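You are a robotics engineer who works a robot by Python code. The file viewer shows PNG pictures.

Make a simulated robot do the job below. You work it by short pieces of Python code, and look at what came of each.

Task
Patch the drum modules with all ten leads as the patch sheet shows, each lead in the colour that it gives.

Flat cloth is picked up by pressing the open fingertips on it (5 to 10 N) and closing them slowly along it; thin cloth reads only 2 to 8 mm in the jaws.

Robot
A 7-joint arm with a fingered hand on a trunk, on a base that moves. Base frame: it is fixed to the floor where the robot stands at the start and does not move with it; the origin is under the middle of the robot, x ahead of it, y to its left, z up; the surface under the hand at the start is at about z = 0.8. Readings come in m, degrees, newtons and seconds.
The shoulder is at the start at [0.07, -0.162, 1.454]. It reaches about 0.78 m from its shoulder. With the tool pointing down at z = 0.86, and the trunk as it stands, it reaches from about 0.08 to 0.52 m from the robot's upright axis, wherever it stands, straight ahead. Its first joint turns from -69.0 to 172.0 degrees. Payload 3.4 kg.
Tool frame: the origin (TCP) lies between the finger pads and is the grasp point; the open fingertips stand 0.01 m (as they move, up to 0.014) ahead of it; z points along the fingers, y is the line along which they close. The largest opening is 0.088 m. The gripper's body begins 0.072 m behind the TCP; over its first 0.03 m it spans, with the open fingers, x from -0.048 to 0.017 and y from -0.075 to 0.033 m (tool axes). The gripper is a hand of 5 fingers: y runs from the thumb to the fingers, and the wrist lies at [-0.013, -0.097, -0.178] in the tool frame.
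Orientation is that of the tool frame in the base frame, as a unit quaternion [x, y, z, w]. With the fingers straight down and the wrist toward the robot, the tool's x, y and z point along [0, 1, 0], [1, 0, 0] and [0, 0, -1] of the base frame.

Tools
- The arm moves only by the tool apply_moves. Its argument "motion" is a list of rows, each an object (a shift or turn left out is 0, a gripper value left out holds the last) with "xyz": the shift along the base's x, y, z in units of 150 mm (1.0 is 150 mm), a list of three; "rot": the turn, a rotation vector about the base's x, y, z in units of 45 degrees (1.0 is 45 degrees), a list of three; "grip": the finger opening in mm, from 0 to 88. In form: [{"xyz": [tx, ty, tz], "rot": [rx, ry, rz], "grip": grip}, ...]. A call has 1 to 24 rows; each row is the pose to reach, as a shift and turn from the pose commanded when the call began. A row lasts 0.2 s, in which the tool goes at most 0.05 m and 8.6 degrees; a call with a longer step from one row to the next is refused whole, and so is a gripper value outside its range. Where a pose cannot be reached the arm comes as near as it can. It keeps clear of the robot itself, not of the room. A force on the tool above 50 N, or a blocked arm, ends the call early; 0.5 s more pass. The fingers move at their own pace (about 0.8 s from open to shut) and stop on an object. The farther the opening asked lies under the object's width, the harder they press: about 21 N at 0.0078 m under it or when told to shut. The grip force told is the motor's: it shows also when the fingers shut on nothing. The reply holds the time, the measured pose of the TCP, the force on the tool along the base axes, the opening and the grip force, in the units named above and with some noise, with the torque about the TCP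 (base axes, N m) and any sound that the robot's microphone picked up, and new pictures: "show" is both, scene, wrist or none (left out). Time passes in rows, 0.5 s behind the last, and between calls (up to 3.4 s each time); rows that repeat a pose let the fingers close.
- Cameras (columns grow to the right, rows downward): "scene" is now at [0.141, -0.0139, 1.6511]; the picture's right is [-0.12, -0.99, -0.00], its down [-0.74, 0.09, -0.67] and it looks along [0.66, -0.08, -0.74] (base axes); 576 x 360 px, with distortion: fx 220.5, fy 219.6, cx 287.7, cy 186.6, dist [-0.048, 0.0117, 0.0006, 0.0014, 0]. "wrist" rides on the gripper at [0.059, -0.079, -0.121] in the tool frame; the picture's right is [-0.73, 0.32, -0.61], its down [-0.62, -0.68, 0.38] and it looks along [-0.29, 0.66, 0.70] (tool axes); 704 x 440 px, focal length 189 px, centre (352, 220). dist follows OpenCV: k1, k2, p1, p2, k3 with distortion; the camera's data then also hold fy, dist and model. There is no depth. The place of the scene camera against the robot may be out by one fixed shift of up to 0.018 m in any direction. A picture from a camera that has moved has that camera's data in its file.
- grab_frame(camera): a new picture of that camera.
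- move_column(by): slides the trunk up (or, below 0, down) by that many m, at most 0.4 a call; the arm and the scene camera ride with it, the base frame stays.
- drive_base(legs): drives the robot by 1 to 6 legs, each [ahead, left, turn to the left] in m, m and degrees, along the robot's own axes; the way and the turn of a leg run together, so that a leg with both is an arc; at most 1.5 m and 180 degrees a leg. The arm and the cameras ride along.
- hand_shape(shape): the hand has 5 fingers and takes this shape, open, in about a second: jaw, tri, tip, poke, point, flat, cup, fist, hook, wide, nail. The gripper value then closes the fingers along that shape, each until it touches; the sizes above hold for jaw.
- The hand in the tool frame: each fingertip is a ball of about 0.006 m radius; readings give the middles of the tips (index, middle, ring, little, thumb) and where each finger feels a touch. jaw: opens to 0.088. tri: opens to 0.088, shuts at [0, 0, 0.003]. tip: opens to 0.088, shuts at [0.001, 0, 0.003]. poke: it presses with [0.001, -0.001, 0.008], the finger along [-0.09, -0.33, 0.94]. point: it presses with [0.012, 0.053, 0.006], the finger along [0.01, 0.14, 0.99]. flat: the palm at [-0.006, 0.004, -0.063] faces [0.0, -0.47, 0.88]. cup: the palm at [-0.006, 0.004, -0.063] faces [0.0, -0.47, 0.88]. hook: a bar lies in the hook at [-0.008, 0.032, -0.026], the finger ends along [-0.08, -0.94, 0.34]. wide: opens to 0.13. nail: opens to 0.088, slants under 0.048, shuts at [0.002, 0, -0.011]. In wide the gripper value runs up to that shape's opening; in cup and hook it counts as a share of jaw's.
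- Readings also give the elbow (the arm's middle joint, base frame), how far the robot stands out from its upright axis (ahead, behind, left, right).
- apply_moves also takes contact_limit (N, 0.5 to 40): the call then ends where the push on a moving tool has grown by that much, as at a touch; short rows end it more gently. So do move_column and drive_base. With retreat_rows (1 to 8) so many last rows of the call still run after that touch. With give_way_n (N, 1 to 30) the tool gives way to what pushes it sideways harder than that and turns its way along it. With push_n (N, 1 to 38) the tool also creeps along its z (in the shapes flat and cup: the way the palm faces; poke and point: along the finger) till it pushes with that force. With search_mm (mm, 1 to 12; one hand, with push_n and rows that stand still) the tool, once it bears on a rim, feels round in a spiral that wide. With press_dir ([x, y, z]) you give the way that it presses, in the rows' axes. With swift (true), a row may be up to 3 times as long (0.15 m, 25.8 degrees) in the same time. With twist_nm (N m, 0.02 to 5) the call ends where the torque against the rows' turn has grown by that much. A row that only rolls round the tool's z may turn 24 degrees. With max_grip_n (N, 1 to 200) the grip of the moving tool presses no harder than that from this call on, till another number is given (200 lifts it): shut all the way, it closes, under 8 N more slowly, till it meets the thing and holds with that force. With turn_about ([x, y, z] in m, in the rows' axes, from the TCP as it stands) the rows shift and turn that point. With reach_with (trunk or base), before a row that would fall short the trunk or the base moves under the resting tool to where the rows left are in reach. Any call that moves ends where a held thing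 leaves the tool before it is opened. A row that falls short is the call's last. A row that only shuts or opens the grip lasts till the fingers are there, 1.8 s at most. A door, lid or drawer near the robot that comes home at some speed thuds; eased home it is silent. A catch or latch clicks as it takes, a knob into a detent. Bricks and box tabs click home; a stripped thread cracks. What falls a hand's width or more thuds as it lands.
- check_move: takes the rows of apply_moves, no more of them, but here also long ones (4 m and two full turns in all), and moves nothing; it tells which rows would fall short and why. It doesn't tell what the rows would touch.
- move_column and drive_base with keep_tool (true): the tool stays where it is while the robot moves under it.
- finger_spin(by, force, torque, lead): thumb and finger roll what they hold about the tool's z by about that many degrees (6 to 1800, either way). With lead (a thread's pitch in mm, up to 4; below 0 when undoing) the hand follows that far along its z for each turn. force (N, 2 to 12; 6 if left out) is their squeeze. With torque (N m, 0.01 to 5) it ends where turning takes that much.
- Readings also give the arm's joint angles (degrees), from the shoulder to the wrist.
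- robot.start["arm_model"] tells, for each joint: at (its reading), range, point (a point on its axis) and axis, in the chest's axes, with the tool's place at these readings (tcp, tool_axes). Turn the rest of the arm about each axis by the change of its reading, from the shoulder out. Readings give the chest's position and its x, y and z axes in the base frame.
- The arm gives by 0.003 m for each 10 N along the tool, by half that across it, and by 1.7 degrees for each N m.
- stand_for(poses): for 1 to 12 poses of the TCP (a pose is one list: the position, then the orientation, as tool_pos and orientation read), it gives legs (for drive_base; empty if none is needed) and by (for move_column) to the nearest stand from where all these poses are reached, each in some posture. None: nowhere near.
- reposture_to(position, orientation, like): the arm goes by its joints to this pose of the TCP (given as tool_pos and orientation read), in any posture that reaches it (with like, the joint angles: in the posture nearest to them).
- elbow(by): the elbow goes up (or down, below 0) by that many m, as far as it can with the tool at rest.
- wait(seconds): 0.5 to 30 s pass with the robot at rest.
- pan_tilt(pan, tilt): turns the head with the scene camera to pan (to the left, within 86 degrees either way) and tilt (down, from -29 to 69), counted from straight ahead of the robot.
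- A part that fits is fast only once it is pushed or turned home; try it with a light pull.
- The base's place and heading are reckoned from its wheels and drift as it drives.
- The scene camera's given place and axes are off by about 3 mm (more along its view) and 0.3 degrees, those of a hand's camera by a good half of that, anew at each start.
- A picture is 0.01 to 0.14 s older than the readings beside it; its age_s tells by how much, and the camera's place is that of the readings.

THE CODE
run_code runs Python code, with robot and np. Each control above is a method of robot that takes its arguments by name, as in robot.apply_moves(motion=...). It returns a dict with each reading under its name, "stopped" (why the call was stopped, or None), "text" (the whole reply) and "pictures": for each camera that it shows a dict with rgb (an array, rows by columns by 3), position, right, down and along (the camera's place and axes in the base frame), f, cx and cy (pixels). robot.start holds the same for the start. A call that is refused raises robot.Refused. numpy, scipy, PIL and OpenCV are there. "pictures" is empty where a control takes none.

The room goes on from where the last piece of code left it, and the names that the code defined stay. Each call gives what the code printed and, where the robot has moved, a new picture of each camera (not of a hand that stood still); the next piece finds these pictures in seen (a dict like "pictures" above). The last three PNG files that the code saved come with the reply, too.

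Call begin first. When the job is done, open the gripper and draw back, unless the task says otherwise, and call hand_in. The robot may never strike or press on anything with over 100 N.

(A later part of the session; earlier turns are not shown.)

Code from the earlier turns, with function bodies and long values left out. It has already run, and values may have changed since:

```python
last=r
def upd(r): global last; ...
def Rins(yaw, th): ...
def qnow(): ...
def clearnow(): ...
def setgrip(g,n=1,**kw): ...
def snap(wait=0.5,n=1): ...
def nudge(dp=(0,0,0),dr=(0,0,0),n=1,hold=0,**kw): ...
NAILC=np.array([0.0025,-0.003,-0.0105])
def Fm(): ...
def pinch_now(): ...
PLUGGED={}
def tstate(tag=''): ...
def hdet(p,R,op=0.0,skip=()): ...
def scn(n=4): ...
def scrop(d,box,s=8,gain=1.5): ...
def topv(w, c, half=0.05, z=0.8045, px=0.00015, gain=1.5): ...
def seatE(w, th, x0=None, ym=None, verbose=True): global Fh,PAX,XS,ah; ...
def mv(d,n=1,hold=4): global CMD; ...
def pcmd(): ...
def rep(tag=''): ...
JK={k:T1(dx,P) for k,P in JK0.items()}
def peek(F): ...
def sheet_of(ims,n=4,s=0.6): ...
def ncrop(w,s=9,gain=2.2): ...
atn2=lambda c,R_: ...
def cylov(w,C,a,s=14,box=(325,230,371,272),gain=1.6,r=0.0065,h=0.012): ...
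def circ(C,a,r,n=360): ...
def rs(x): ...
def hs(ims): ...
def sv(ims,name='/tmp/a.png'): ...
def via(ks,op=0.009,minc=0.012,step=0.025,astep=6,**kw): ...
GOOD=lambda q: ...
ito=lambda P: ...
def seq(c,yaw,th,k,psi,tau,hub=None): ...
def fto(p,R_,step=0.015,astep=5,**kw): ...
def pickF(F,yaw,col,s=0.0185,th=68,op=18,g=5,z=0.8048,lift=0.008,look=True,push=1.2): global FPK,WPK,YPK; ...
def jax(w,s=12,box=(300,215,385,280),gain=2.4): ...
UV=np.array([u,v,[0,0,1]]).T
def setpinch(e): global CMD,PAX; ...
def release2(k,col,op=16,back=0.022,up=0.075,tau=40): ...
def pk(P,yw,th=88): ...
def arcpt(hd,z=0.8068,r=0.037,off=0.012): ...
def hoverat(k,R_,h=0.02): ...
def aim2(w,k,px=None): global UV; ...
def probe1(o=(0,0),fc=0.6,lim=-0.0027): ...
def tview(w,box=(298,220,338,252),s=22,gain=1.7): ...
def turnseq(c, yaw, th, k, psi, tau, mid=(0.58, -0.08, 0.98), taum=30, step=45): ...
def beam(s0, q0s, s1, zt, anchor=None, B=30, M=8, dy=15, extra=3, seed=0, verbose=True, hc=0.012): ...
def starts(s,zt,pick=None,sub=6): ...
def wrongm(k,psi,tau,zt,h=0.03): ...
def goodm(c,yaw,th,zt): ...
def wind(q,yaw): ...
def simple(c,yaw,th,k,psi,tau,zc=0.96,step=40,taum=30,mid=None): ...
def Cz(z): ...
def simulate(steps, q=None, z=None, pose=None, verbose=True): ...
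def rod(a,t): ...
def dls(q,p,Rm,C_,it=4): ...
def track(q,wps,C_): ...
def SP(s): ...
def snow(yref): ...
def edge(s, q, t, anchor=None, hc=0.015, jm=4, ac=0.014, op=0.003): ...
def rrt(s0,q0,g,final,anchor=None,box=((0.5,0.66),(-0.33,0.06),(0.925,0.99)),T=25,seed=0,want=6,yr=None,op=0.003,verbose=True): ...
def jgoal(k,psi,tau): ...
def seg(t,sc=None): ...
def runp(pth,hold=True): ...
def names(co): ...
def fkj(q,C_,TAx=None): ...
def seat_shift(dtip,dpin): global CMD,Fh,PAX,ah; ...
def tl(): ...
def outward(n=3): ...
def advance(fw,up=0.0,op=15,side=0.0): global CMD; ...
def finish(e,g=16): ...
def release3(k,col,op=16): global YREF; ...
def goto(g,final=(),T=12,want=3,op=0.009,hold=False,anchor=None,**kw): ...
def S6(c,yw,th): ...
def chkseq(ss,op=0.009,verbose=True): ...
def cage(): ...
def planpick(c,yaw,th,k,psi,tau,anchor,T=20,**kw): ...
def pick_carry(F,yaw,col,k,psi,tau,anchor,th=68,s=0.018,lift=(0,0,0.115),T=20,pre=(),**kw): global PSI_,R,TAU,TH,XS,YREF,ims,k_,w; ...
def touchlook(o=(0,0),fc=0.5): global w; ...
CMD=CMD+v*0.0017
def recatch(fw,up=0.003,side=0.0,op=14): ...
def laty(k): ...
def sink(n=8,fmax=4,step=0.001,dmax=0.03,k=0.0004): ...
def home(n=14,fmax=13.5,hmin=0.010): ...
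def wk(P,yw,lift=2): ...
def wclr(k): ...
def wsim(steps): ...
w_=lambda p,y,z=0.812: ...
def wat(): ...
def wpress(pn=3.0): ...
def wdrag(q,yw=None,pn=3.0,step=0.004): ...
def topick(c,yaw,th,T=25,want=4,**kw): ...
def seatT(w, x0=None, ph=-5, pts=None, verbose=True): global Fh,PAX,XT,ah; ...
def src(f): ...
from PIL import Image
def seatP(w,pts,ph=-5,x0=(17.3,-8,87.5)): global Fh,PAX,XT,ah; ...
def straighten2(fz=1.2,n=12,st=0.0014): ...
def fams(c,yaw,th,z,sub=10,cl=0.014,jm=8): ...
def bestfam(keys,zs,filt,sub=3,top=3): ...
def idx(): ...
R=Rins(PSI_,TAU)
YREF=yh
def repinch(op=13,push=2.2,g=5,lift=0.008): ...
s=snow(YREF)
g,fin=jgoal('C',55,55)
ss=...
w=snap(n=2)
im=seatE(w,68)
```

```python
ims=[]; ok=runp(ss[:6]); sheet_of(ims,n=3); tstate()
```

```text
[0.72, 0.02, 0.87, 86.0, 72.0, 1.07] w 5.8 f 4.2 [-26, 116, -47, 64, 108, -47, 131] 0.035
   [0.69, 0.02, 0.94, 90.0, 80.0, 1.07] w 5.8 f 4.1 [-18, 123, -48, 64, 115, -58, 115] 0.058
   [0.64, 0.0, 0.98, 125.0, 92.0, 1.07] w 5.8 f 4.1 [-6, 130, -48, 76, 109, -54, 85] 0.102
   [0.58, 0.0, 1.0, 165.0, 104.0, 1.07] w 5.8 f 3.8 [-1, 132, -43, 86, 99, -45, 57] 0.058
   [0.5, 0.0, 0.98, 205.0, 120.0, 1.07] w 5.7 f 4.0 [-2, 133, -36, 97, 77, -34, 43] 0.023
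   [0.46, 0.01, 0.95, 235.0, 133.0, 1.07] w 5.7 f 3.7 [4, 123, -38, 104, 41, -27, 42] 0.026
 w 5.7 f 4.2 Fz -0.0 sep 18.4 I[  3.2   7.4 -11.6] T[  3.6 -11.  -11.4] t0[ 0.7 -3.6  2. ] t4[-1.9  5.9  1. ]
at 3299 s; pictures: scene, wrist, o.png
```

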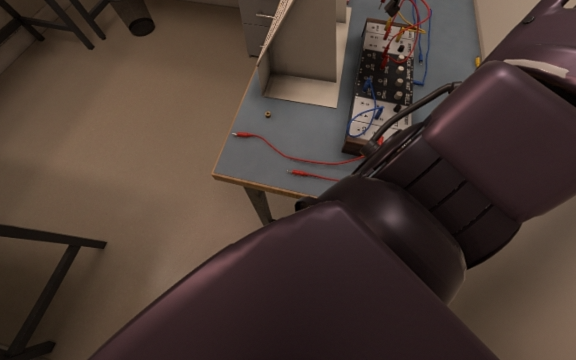

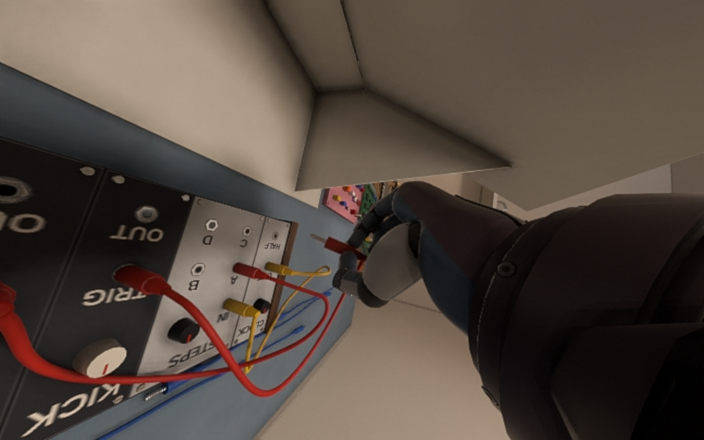

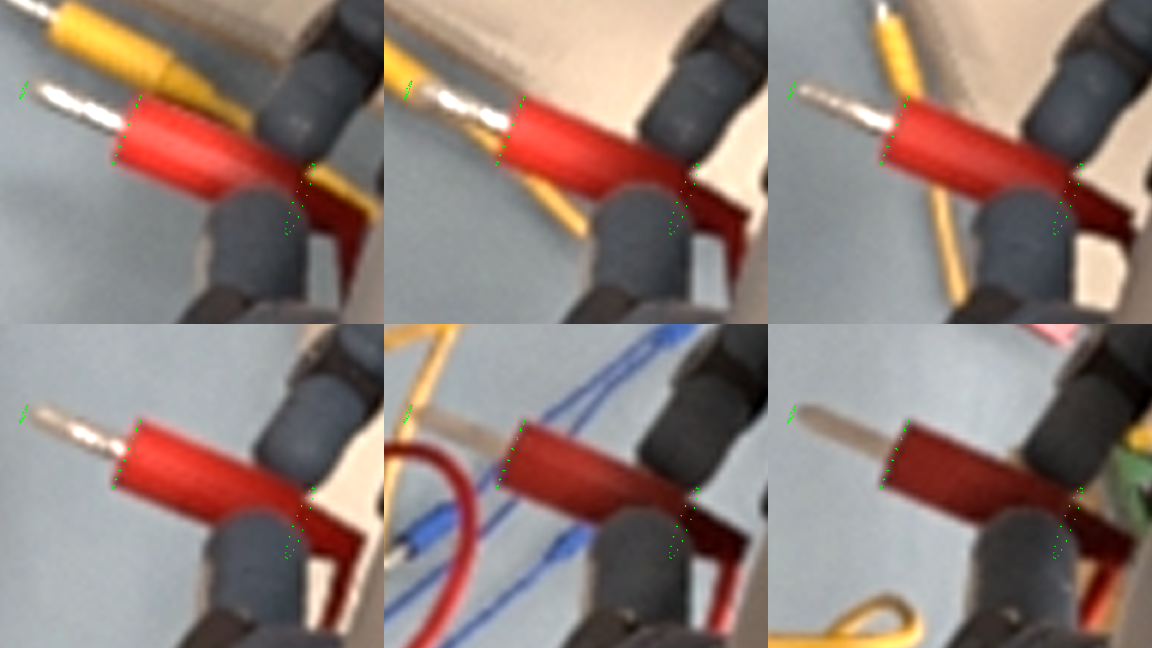

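```python
ims=[]; runp(ss[6:7]); print(Fm()); w=hoverat('C',R,0.014); tstate(); im=seatE(w,68); print('  outward',outward(1),last['joint angles'],Fm(),clearnow())
aim2(w,'C'); sv([im,tview(w,box=(280,210,340,255),s=12)])
```

```text
[0.46, 0.01, 0.9, 235.0, 145.0, 1.07] w 4.7 f 3.7 [8, 109, -41, 108, 16, -46, 46] 0.020
[ 0.01 -0.07  0.27]
 w 4.7 f 4.7 Fz -0.1 sep 17.2 I[  2.7   8.2 -10. ] T[  1.9  -8.8 -12.4] t0[-1.1 -4.   1.2] t4[0.2 4.  3.4]
  seat front [21.7 -2.  -0.5] z -8.2 phi -4.7 ym -0.3 tip [34.6 -3.1  4.7] n 52 rms 0.73
  outward 0.004625676317667946 [8.7, 107.8, -41.6, 105.9, 15.2, -45.2, 47.0] [-0.05 -0.01 -0.06] 0.024647058376664498
  jack px [293.4 230.4] q 0.85 model [292.8 229.6]
  J shift [ 0.3 -0.5  0.6] tip [ 0.8  0.2 13.5] axis [-0.23  0.06 -0.97]
at 3302 s; pictures: scene, wrist, a.png
```

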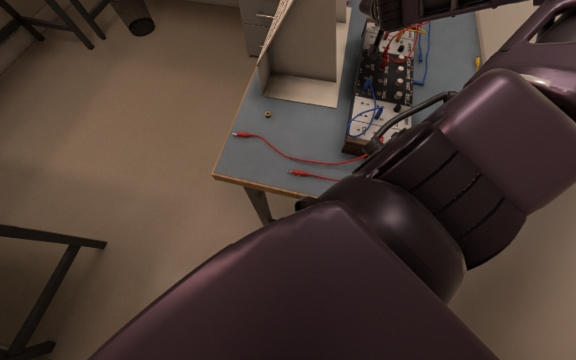

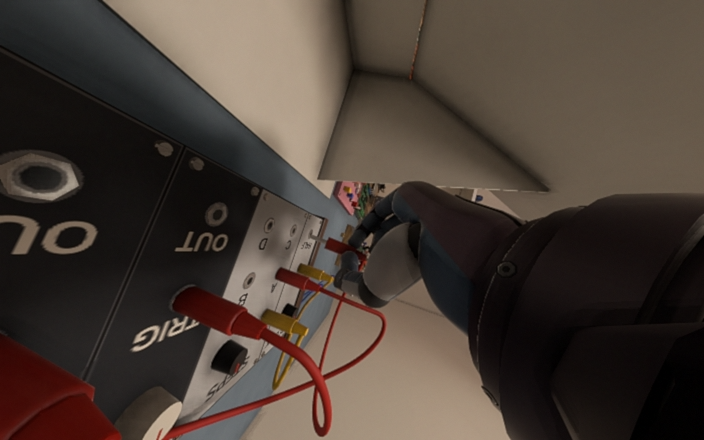

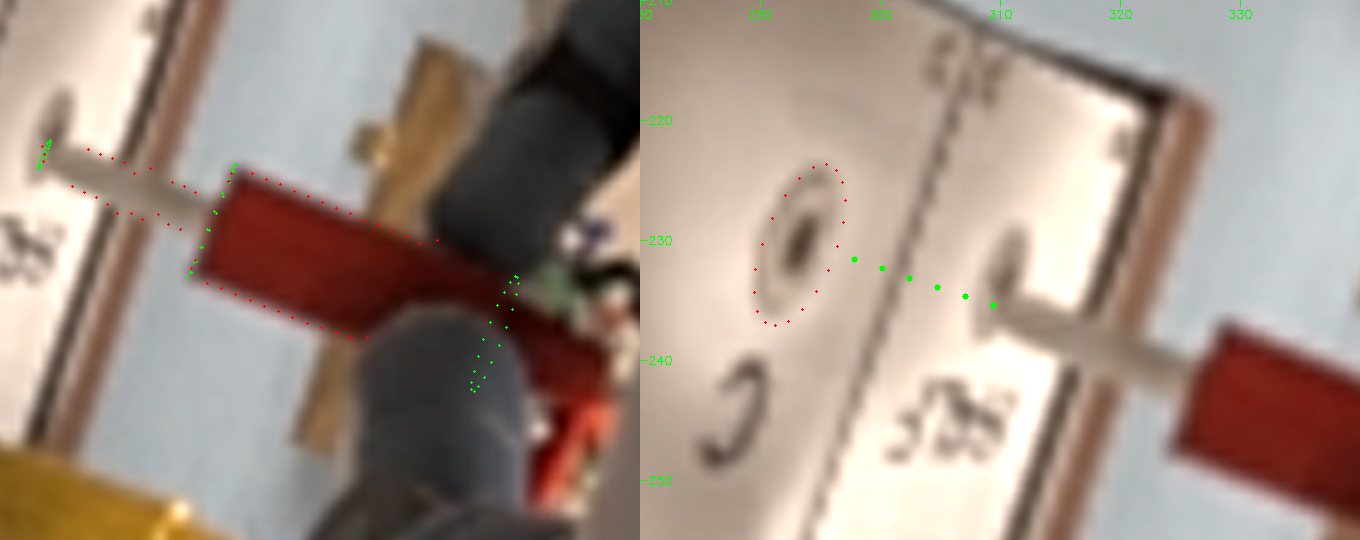

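```python
mv([0,0,0.005]-CMD,hold=2); w=snap(n=3); i0=tview(w,box=(294,220,334,252),s=18,gain=1.6); aim2(w,'C'); z,im=touchlook((0,0)); sv([i0,tview(w,box=(294,220,334,252),s=18,gain=1.6)])
```

```text
jack px [303.5 234.5] q 0.89 model [302.3 234.7]
  J shift [0.3 0.5 0.8] tip [-0.5  0.7  5. ] axis [-0.23  0.06 -0.97]
   (0, 0) z -2.3 F [ 0.3 -0.4  1.2] w 4.9 read [ 0.7 -1.2 -2.4]
at 3315 s; pictures: scene, wrist, a.png
```

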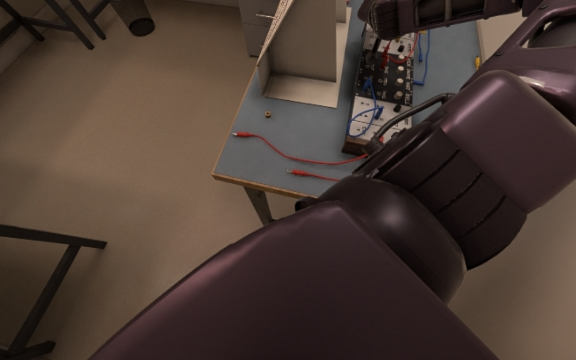

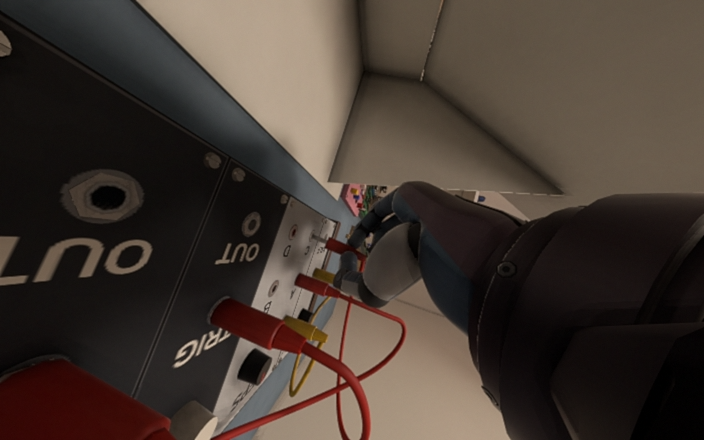

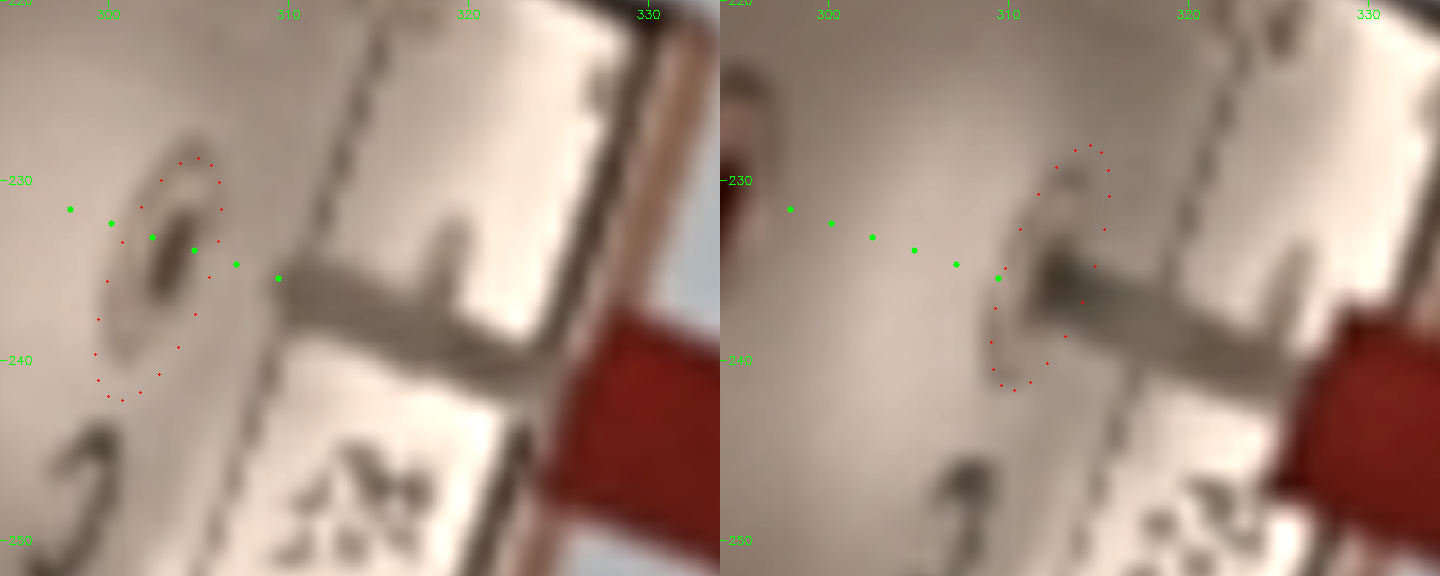

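```python
print(np.round(pcmd()@UV*1000,1)); ok=straighten2(fz=1.1)
for i in range(4):
    if not ok: break
    mv(np.r_[laty(0.0004)[:2],-0.0009],hold=3); rep('sink')
    if Fm()[2]>2.2 or last['grip_width']<0.003: break
w=snap(n=2,wait=0); o_=outward(2); print(o_); sv([jax(w,s=10,gain=1.8)])
```

```text
[ 8.  -2.  30.9]
  str pinch cmd 6.6 -1.7 h 30.9 read 7.1 -2.3 30.8 | F -0.0 -0.2 1.9 w 4.8 g 4 
  str pinch cmd 5.3 -1.3 h 31.3 read 5.7 -2.6 31.0 | F 0.2 -0.4 1.2 w 5.3 g 4 
  str pinch cmd 3.9 -1.0 h 31.3 read 3.8 -2.6 30.0 | F 0.3 -0.3 1.0 w 5.5 g 4 
  str pinch cmd 2.6 -0.6 h 31.3 read 3.8 -1.7 31.5 | F 0.4 0.1 1.3 w 5.5 g 4 
  str pinch cmd 1.2 -0.3 h 31.3 read 2.4 -1.9 31.3 | F -0.2 0.4 0.7 w 5.5 g 4 
  str pinch cmd 0.0 0.0 h 31.3 read -0.2 -0.6 30.0 | F 0.4 -0.1 0.9 w 5.5 g 4 
  sink pinch cmd 0.0 0.0 h 30.4 read 0.0 -1.0 29.6 | F 0.6 0.2 1.4 w 5.5 g 4 
  sink pinch cmd 0.0 0.0 h 29.5 read -0.1 -1.0 30.4 | F -0.0 0.3 1.7 w 5.2 g 4 
  sink pinch cmd 0.0 0.0 h 28.6 read 0.2 -1.6 28.7 | F 0.2 -0.1 2.5 w 5.2 g 9 
0.006301112478608845
at 3324 s; pictures: scene, wrist, a.png
```

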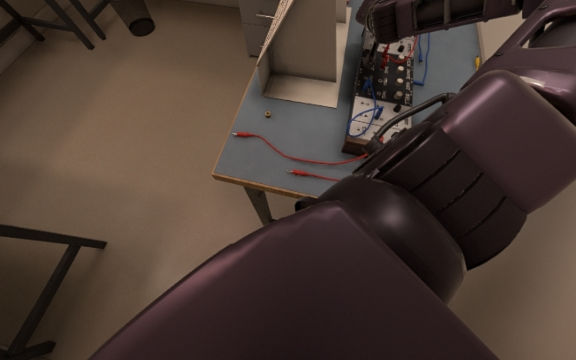

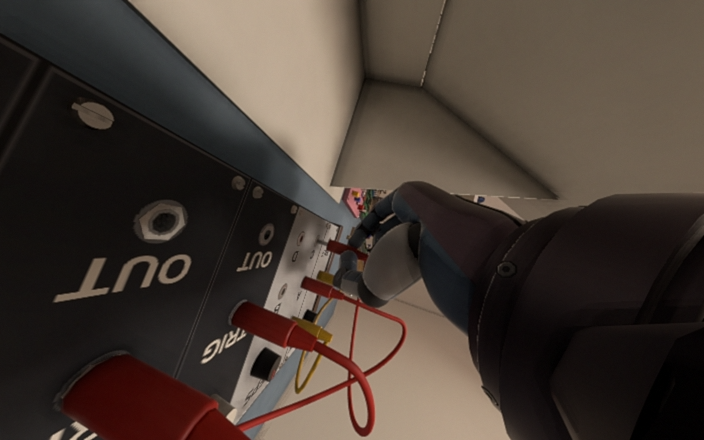

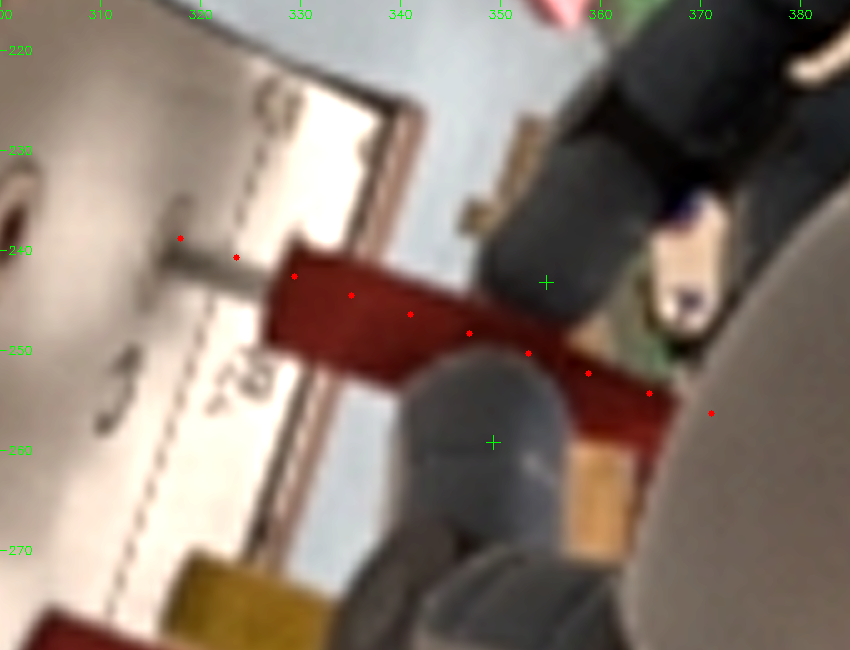

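```python
w=recatch(0.004,up=0.0008); o_=outward(2); print(o_); sv([jax(w,s=10,gain=1.8)])
```

```text
room (0.01, 'A')
  shut w 4.7 f 6.4 Fz 0.3 sep 18.2 I[  2.8   8.  -10.1] T[  2.8 -10.1 -11.8] t0[-0.2 -4.1 -0.4] t4[-0.2  4.7  0.5]
  outward -0.0014428872978763153 mid [ 2.9 -3.8 31.8] F [-0.1  0.1  0.6]
-0.0030369582589095103
at 3330 s; pictures: scene, wrist, a.png
```

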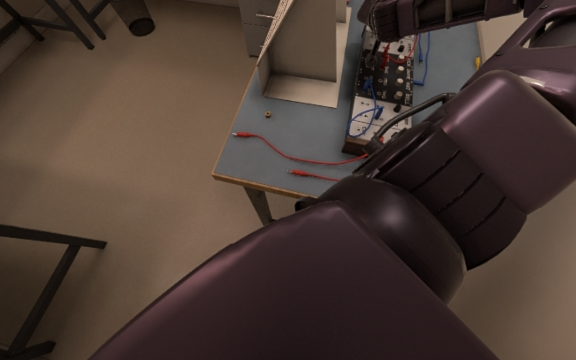

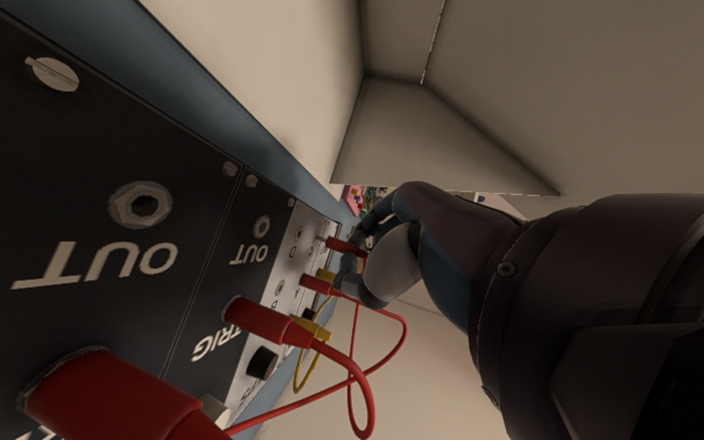

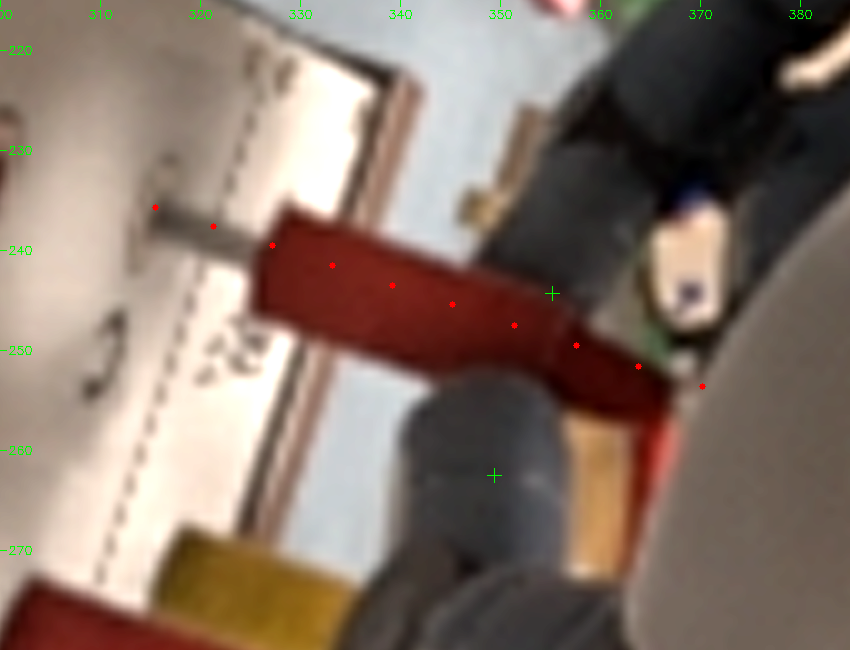

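```python
ok,wa,wb=finish(np.array([0,0,0.030])); print(ok); sv([jax(wa,s=8,gain=1.8),jax(wb,s=8,gain=1.8)])
```

```text
pinch cmd 0.0 0.0 h 29.0 read 2.2 -2.6 31.8 | F 0.6 0.2 2.5 w 5.4 g 6 
   pinch cmd 0.0 0.0 h 28.0 read 1.3 -3.6 29.9 | F 0.4 0.3 2.8 w 4.7 g 6 
   pinch cmd 0.0 0.0 h 27.0 read 0.5 -4.5 28.9 | F 0.0 -0.2 2.0 w 5.5 g 6 
 w 5.5 f 5.8 Fz 2.0 sep 17.7 I[  2.9   8.  -10.4] T[  3.4  -9.7 -11.5] t0[ 0.5 -4.9 -1.1] t4[-1.2  3.  -2.2]
   pinch cmd 0.0 0.0 h 26.5 read 2.2 -3.8 28.2 | F 0.3 0.2 2.1 w 4.3 g 14 
   pinch cmd -0.0 -0.0 h 25.0 read 2.3 -4.1 25.8 | F 1.0 0.3 2.6 w 4.0 g 16 
   pinch cmd 0.2 0.2 h 23.5 read 2.5 -3.8 25.4 | F 2.3 -0.4 3.9 w 4.4 g 16 
   pinch cmd 0.2 0.5 h 22.0 read 2.9 -4.0 26.3 | F 1.7 -0.3 5.8 w 4.5 g 16 
   pinch cmd 0.4 0.7 h 21.0 read 2.8 -4.0 25.9 | F 1.9 -0.3 6.8 w 4.7 g 16 
   pinch cmd 0.5 1.0 h 20.0 read 1.9 -2.9 25.8 | F 1.9 -0.5 7.7 w 4.8 g 16 
   pinch cmd 0.7 1.2 h 19.0 read 1.8 -3.1 25.6 | F 2.5 -0.6 9.4 w 4.7 g 16 
   pinch cmd 0.9 1.5 h 18.0 read 2.8 -3.6 24.3 | F 1.9 -2.0 10.9 w 4.8 g 16 
   pinch cmd 0.8 1.6 h 17.0 read 2.9 -3.8 23.9 | F 1.4 -2.1 11.1 w 4.8 g 16 
   pinch cmd 0.7 1.2 h 16.0 read 3.8 -2.9 22.7 | F 2.9 -1.7 12.1 w 4.8 g 16 
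   pinch cmd 0.6 1.2 h 15.0 read 3.6 -2.8 22.3 | F 3.5 -2.0 13.6 w 4.8 g 16 
 w 4.8 f 16.1 Fz 13.6 sep 15.0 I[  3.7   5.3 -10.2] T[  1.7  -9.3 -13.1] t0[ 1.8 -1.9 -2.7] t1[ 0.9  2.2 23.2] t4[ 0.7  4.3 -0.9]
False
at 3348 s; pictures: scene, wrist, a.png
```

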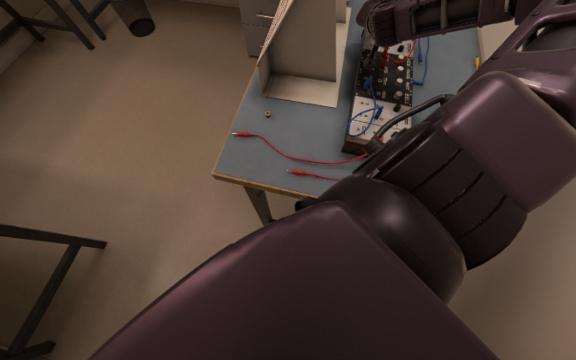

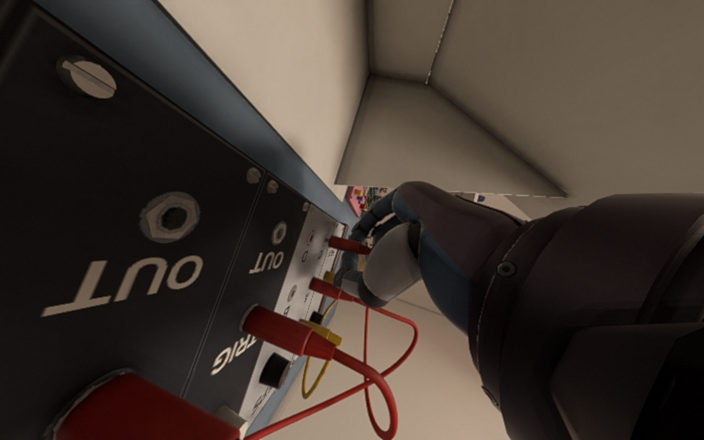

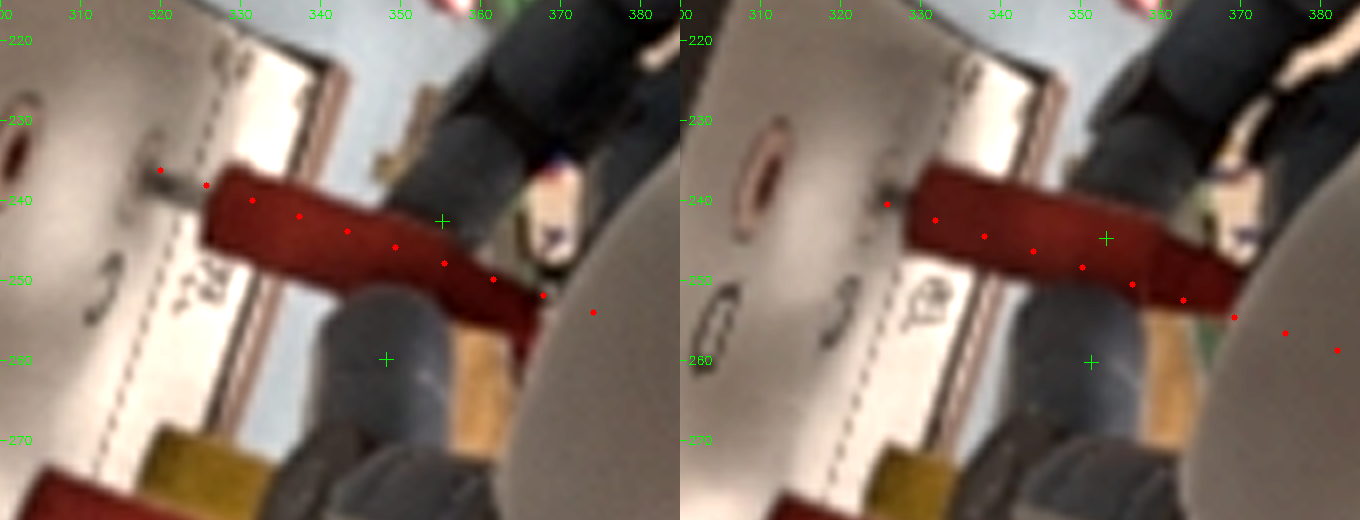

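```python
mv([0,0,0.0075],hold=3); rep('ease'); w=recatch(-0.0035,up=0.002); print(outward(2)); sv([jax(w,s=10,gain=1.8)])
```

```text
ease pinch cmd 0.8 1.3 h 22.5 read 2.9 -3.9 24.6 | F 2.4 -2.1 2.9 w 4.1 g 16 
  room (0.0111, 'A')
  shut w 5.7 f 5.9 Fz 0.1 sep 17.9 I[  3.    7.  -10.7] T[  1.8 -10.8 -12.4] t0[-0.4 -3.6  0.2] t4[0.5 4.6 1.6]
  outward 0.0013688594706410511 mid [-0.6  0.5 24.8] F [-0.5 -0.4 -0.3]
0.0009996257908583828
at 3356 s; pictures: scene, wrist, a.png
```

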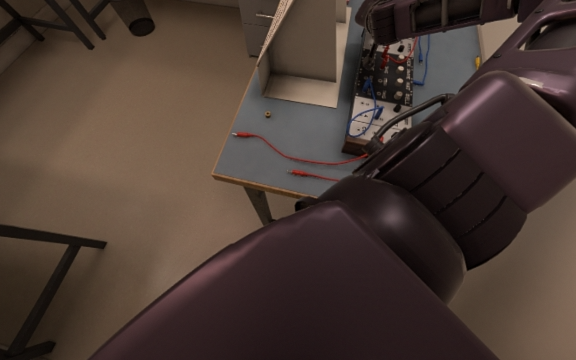

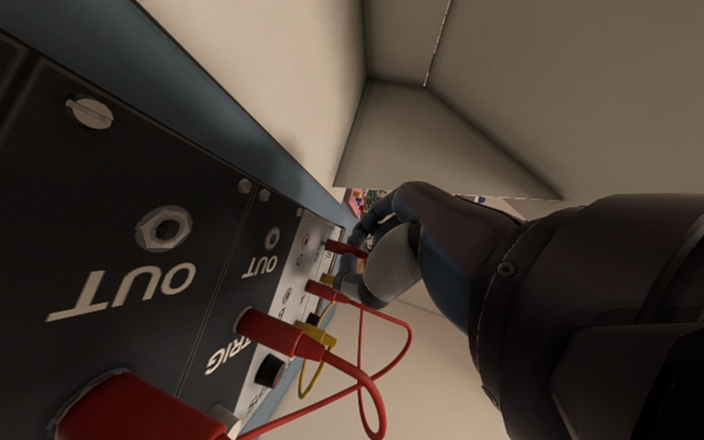

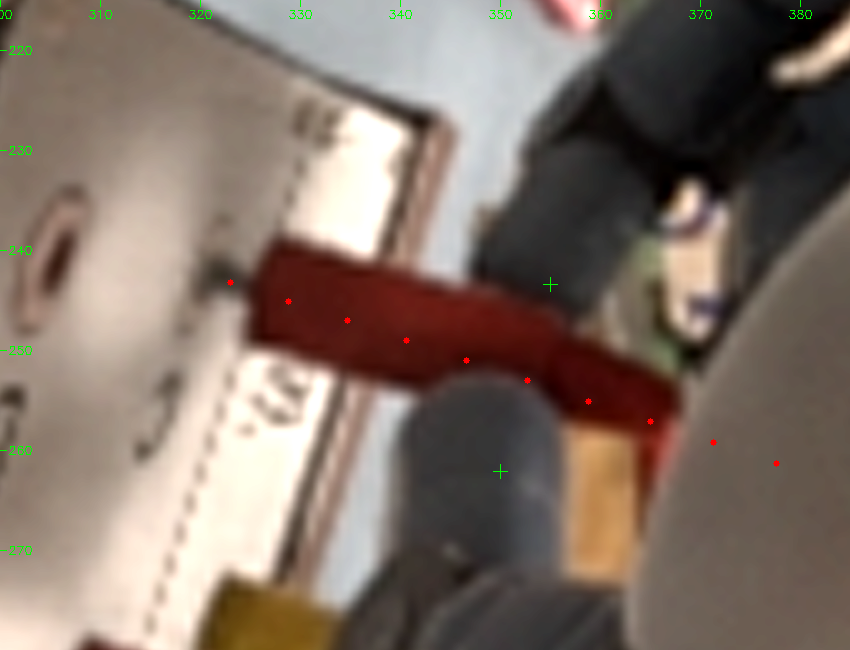

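```python
setpinch(np.array([0,0,0.0245])); upd(robot.apply_moves(motion=[{'grip':0}]*5,max_grip_n=16)); tstate(); ok=home(); tstate(); print(ok); w=snap(n=2); sv([jax(w,s=10,gain=1.8)])
```

```text
w 4.3 f 16.4 Fz 0.4 sep 17.2 I[  3.    6.6 -11.6] T[  1.4 -10.5 -11.4] t0[ 0.  -2.8  0.8] t4[0.9 4.8 0.3]
   pinch cmd 0.0 0.0 h 23.0 read -0.6 -0.6 26.2 | F -0.0 -0.5 0.0 w 4.3 g 16 
   pinch cmd -0.1 -0.0 h 21.5 read -0.5 0.7 24.1 | F -0.2 -0.9 4.0 w 4.6 g 16 
   pinch cmd -0.4 -0.4 h 20.0 read -0.8 0.2 23.6 | F 0.1 0.4 6.3 w 4.7 g 16 
   pinch cmd -0.4 -0.4 h 19.0 read -2.8 0.2 23.4 | F 0.5 -0.3 8.0 w 4.5 g 16 
   pinch cmd -0.4 -0.4 h 18.0 read -2.7 0.3 23.1 | F 0.2 -0.3 8.6 w 4.5 g 16 
   pinch cmd -0.3 -0.5 h 17.0 read -1.3 -0.2 24.1 | F 1.1 -0.5 10.5 w 4.5 g 16 
   pinch cmd -0.2 -0.4 h 16.0 read -1.2 -0.8 20.7 | F 0.3 -0.3 7.2 w 4.5 g 16 ['heard: snap']
 w 4.5 f 16.2 Fz 7.2 sep 15.8 I[  2.5   5.8 -10.9] T[  2.1  -9.9 -12.1] t0[ 0.1 -3.   0.5] t4[ 0.3  4.2 -0.4]
True
at 3364 s; pictures: scene, wrist, a.png
```

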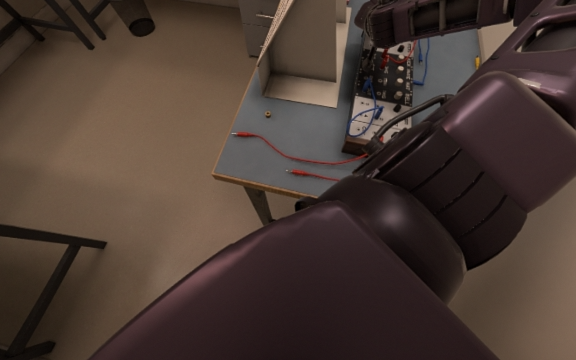

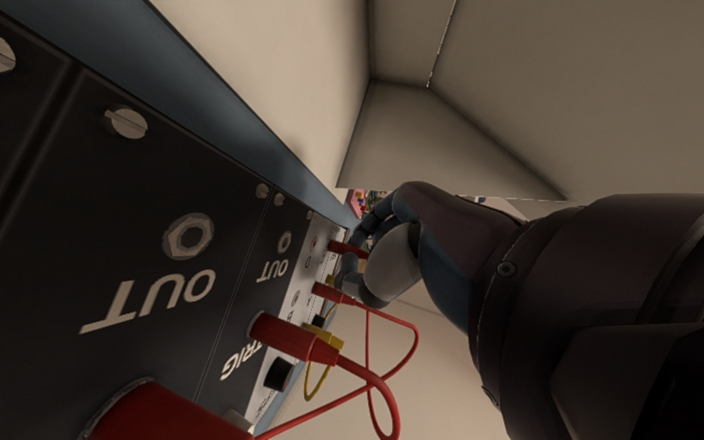

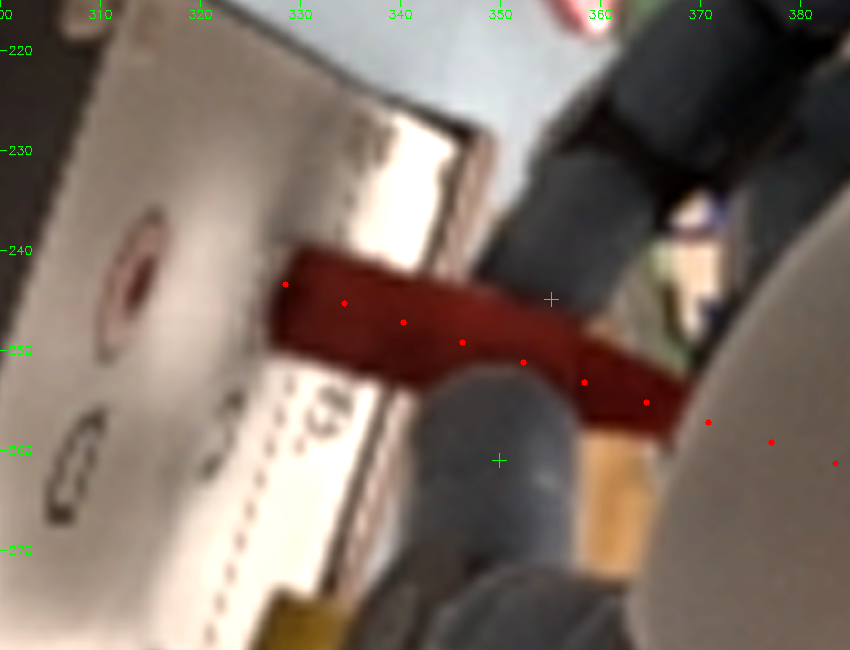

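```python
release3('C','r'); s=snow(YREF); ss=[S6([0.50,-0.04,0.99],230,110),S6([0.57,-0.14,1.0],215,92)]
if chkseq(ss): runp(ss,False)
w=snap(n=3); sv([topv(w,(0.60,-0.2),half=0.22,px=0.0005)])
```

```text
out ([(0.0116, 'sheet'), (0.0124, 'sheet')], np.float64(20.658805630313214), np.float64(0.012897684898382465))
  released None [-0.2  0.8 -0.4] [0.0, 127.4, -38.8, 101.3, 56.1, -17.5, 36.8] 0.02367950359584283
    [0.5, -0.04, 0.99, 230.0, 110.0, 1.07] m -50 arm -1000 hand 31 sheet [-14, 146, -53, 101, 74, 13, 43]
    [0.57, -0.14, 1.0, 215.0, 92.0, 1.07] m -50 arm -1000 hand 79 sheet [-14, 146, -53, 101, 74, 13, 43]
at 3370 s; pictures: scene, wrist, a.png
```

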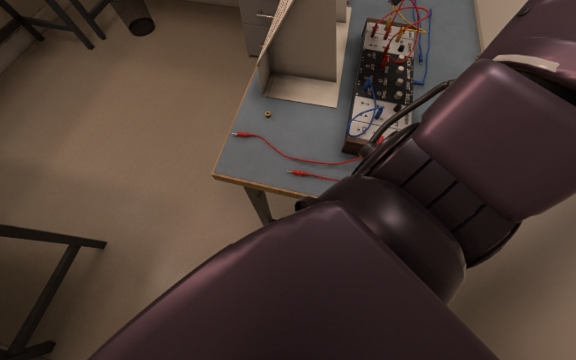

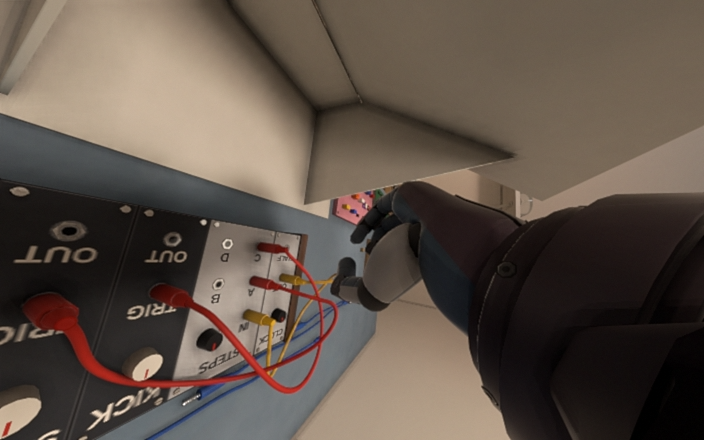

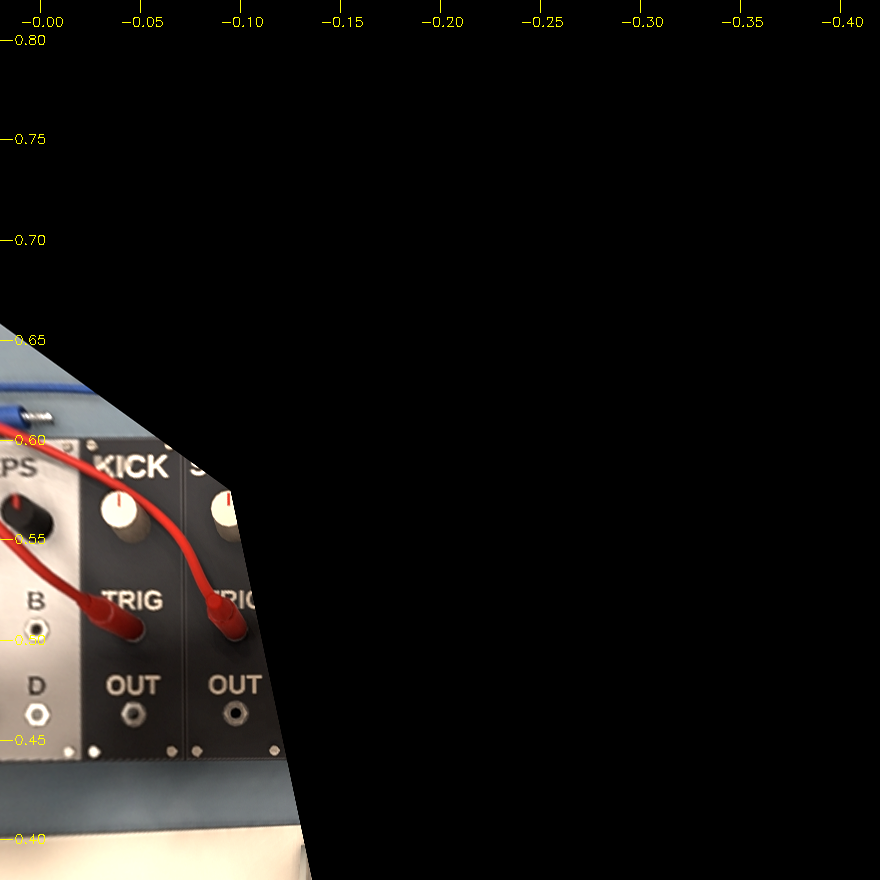

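```python
s=snow(YREF); print(s)
ss=[np.r_[0.49,0.0,0.985,232,112,s[5]],np.r_[0.49,0.0,0.985,232,112,1.22],np.r_[0.56,-0.12,1.0,215,95,1.22],np.r_[0.56,-0.12,1.0,215,95,1.36],np.r_[0.58,-0.22,1.0,190,88,1.36]]
if chkseq(ss): runp(ss,False); w=snap(n=3); sv([topv(w,(0.55,-0.27),half=0.25,px=0.0006)])
```

```text
[  0.4565  -0.0006   0.9521 234.6035 125.3966   1.0696]
    [0.49, 0.0, 0.985, 232.0, 112.0, 1.07] m 0 arm 33 hand 31 sheet [-24, 147, -58, 90, 66, 28, 60]
    [0.49, 0.0, 0.985, 232.0, 112.0, 1.22] m 3 arm 63 hand 60 sheet [-7, 113, -44, 90, 64, -5, 31]
    [0.56, -0.12, 1.0, 215.0, 95.0, 1.22] m 21 arm 45 hand 66 sheet [30, 126, -81, 113, 62, -4, 46]
    [0.56, -0.12, 1.0, 215.0, 95.0, 1.36] m 20 arm 12 hand 123 ST [80, 112, -127, 101, 31, -13, 58]
    [0.58, -0.22, 1.0, 190.0, 88.0, 1.36] m 10 arm -39 hand 124 ST [96, 135, -137, 123, 18, -36, 74]
at 3370 s; pictures: none, as the robot has not moved
```

```python
pth=rrt(snow(YREF),qnow(),np.r_[0.60,-0.22,1.0,200,88],[],None,T=15,want=5,op=0.009,box=((0.5,0.66),(-0.3,0.04),(0.975,1.03)))
```

```text
nodes 49 solutions 5 5s
  margin 13 end [  31.  118. -110.  122.  -46.  -30.  159.]
     [0.46, -0.0, 0.95, 234.6, 125.4, 1.32]
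     [0.6, -0.22, 1.0, 200.0, 88.0, 1.32]
at 3370 s; pictures: none, as the robot has not moved
```

```python
runp(pth,False); w=snap(n=3); sv([topv(w,(0.53,-0.27),half=0.27,px=0.0006)]); d=scn(); Image.fromarray(scrop(d,(200,60,480,260),s=4)).save('/tmp/s.png')
```

```text
[0.46, -0.0, 0.95, 234.6, 125.4, 1.32] w 16.6 f 0.0 [8, 83, -48, 84, 10, -28, 50] 0.024
   [0.6, -0.22, 1.0, 200.0, 88.0, 1.32] w 16.6 f 0.1 [31, 118, -110, 122, -44, -31, 157] 0.044
at 3379 s; pictures: scene, wrist, a.png, s.png
```

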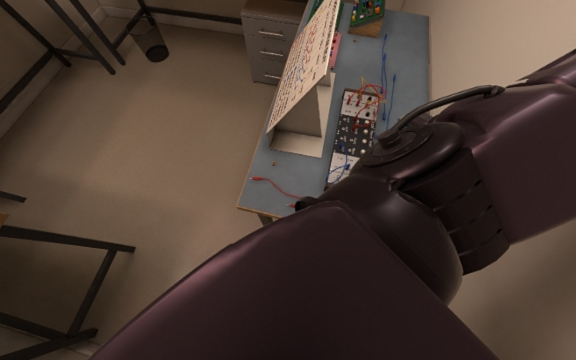

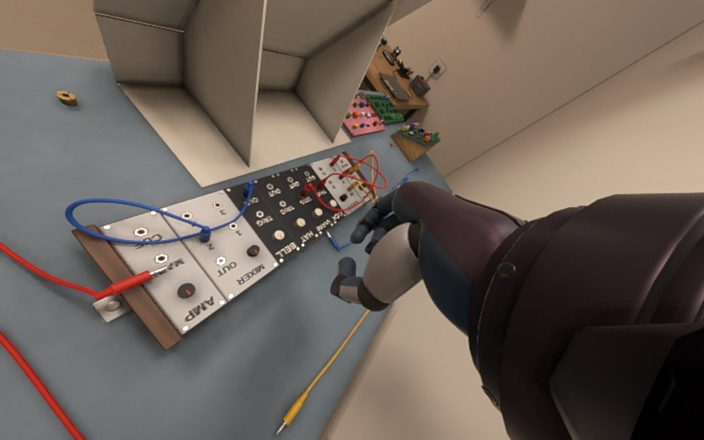

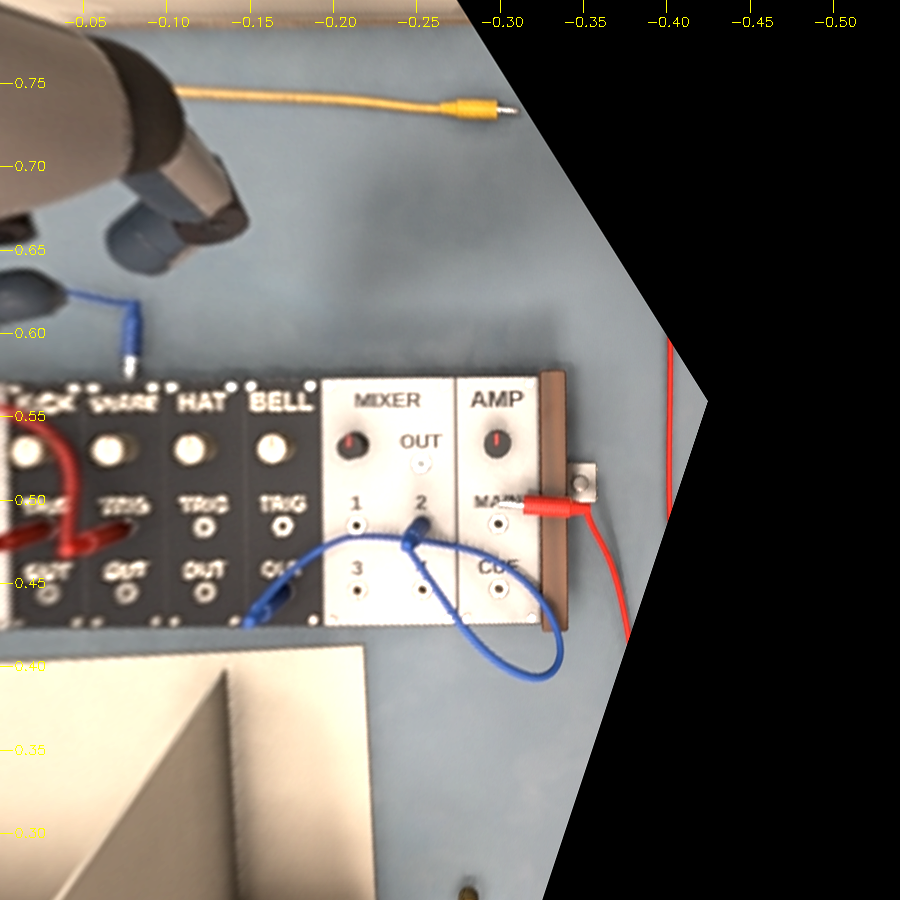

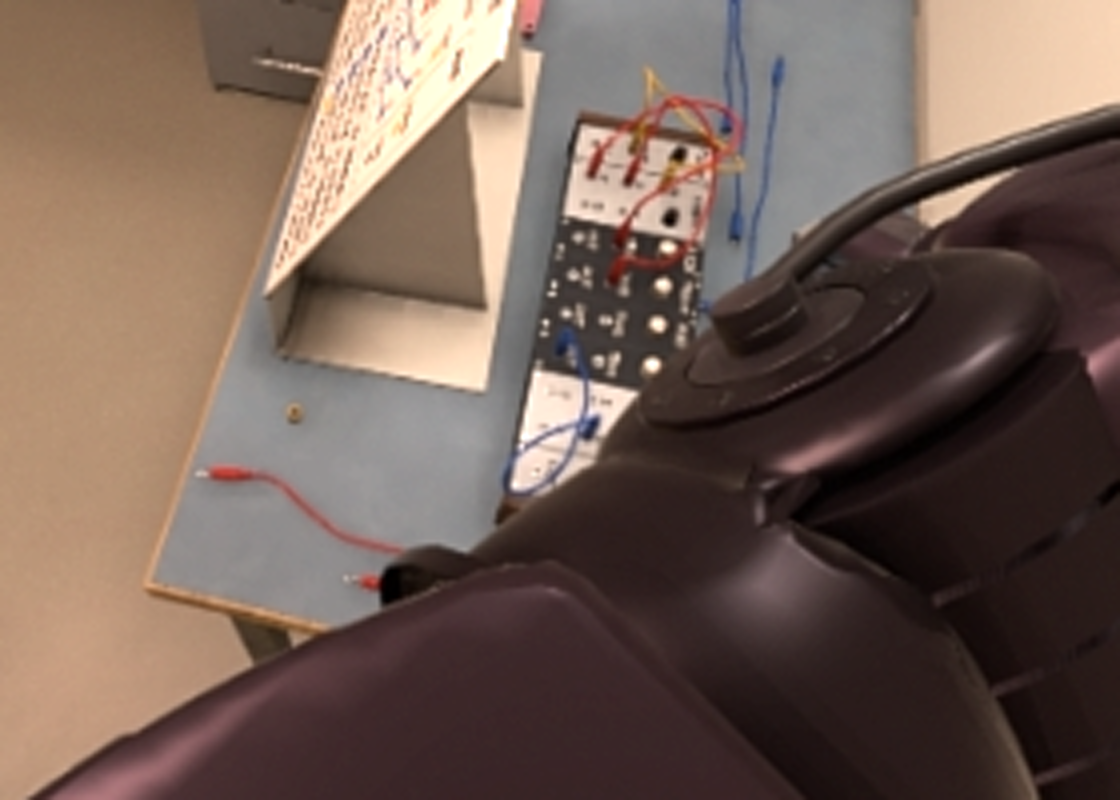

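```python
def room(k,extra=(),psis=range(30,165,5),taus=(50,55,60),h=0.02,top=6):
    old=dict(PLUGGED); out=[]
    for e in extra: PLUGGED[e]='r'
    for psi in psis:
        for tau in taus:
            R_=Rins(psi,tau); p=JK[k]+[0,0,h]-R_.apply(NAILC); d=hdet(p,R_,skip=(k,)); d.pop('tips'); kk=min(d,key=d.get); out.append((round(d[kk]*1000),psi,tau,kk))
    PLUGGED.clear(); PLUGGED.update(old); out.sort(key=lambda t:-t[0]); best={}
    for o in out: best.setdefault(o[1],o)
    print(k,extra,' '.join('%d/%d:%d%s'%(o[1],o[2],o[0],o[3]) for o in sorted(best.values(),key=lambda o:o[1]) if o[0]>=4))
room('HT'); room('D'); room('D',('HT',)); room('HT',('D',)); room('B'); room('B',('D','HT')); room('B',('D','HT','BT')); room('BT',('D','HT','B')); room('BT'); room('D',('B','BT')); room('D',('B','BT','HT')); room('HT',('B','BT'))
```

```text
HT () 30/50:5BO 35/50:7BO 40/50:10BO 45/50:12BO 50/50:11BO 55/50:9BO 60/50:7BO 65/50:5BO 105/50:4BO 110/50:6BO 115/50:6BO 120/50:7BO 125/50:9BO 130/50:11knob 135/50:13knob 140/50:14knob 145/50:14case 150/50:14ST 155/60:13ST 160/60:11ST
D () 40/50:10sheet 45/50:12KT 50/50:4BO 110/50:4KT 115/50:7KT 120/50:9KT 125/50:12KT 130/50:11KT 135/50:9KT 140/50:7KT 145/50:5KT 150/50:4KT
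D ('HT',) 40/50:10sheet 45/50:12KT 50/50:4BO 110/50:4KT 115/50:7KT 120/50:9KT 125/50:12KT 130/50:11KT 135/50:9KT 140/50:7KT 145/50:5KT 150/50:4KT
HT ('D',) 30/50:5BO 35/50:7BO 40/50:10BO 45/50:12BO 50/50:11BO 55/50:9BO 60/50:7BO 65/50:5BO 105/50:4BO 110/50:6BO 115/50:6BO 120/50:7BO 125/50:9BO 130/50:11knob 135/50:13knob 140/50:14knob 145/50:14case 150/50:14ST 155/60:13ST 160/60:11ST
B () 60/50:5KT 65/50:7KT 70/50:9KT 75/50:9knob 80/50:8knob 85/50:7knob 90/50:6knob 95/50:6knob 100/50:6knob 105/50:6knob 110/50:4KT
B ('D', 'HT') 95/60:5D 100/50:6knob 105/50:6knob 110/50:4KT
B ('D', 'HT', 'BT') 95/60:5D 100/50:6knob 105/50:6knob 110/50:4KT
BT ('D', 'HT', 'B') 95/50:4BO 100/50:6BO 105/50:6knob 110/50:7knob 115/50:8knob 120/50:9knob 125/50:10knob 130/50:11knob 135/50:13knob 140/50:14knob 145/50:14case 150/50:14HT 155/60:13HT 160/60:11HT
BT () 95/50:4BO 100/50:6BO 105/50:6knob 110/50:7knob 115/50:8knob 120/50:9knob 125/50:10knob 130/50:11knob 135/50:13knob 140/50:14knob 145/50:14case 150/50:14case 155/50:14case 160/50:14case
D ('B', 'BT') 40/50:10sheet 45/50:12KT 50/50:4BO 140/50:4B 145/50:5KT 150/50:4KT
D ('B', 'BT', 'HT') 40/50:10sheet 45/50:12KT 50/50:4BO 140/50:4B 145/50:5KT 150/50:4KT
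HT ('B', 'BT') 60/50:4BT 65/50:5BO 105/50:4BO 110/50:4BT
at 3379 s; pictures: none, as the robot has not moved
```

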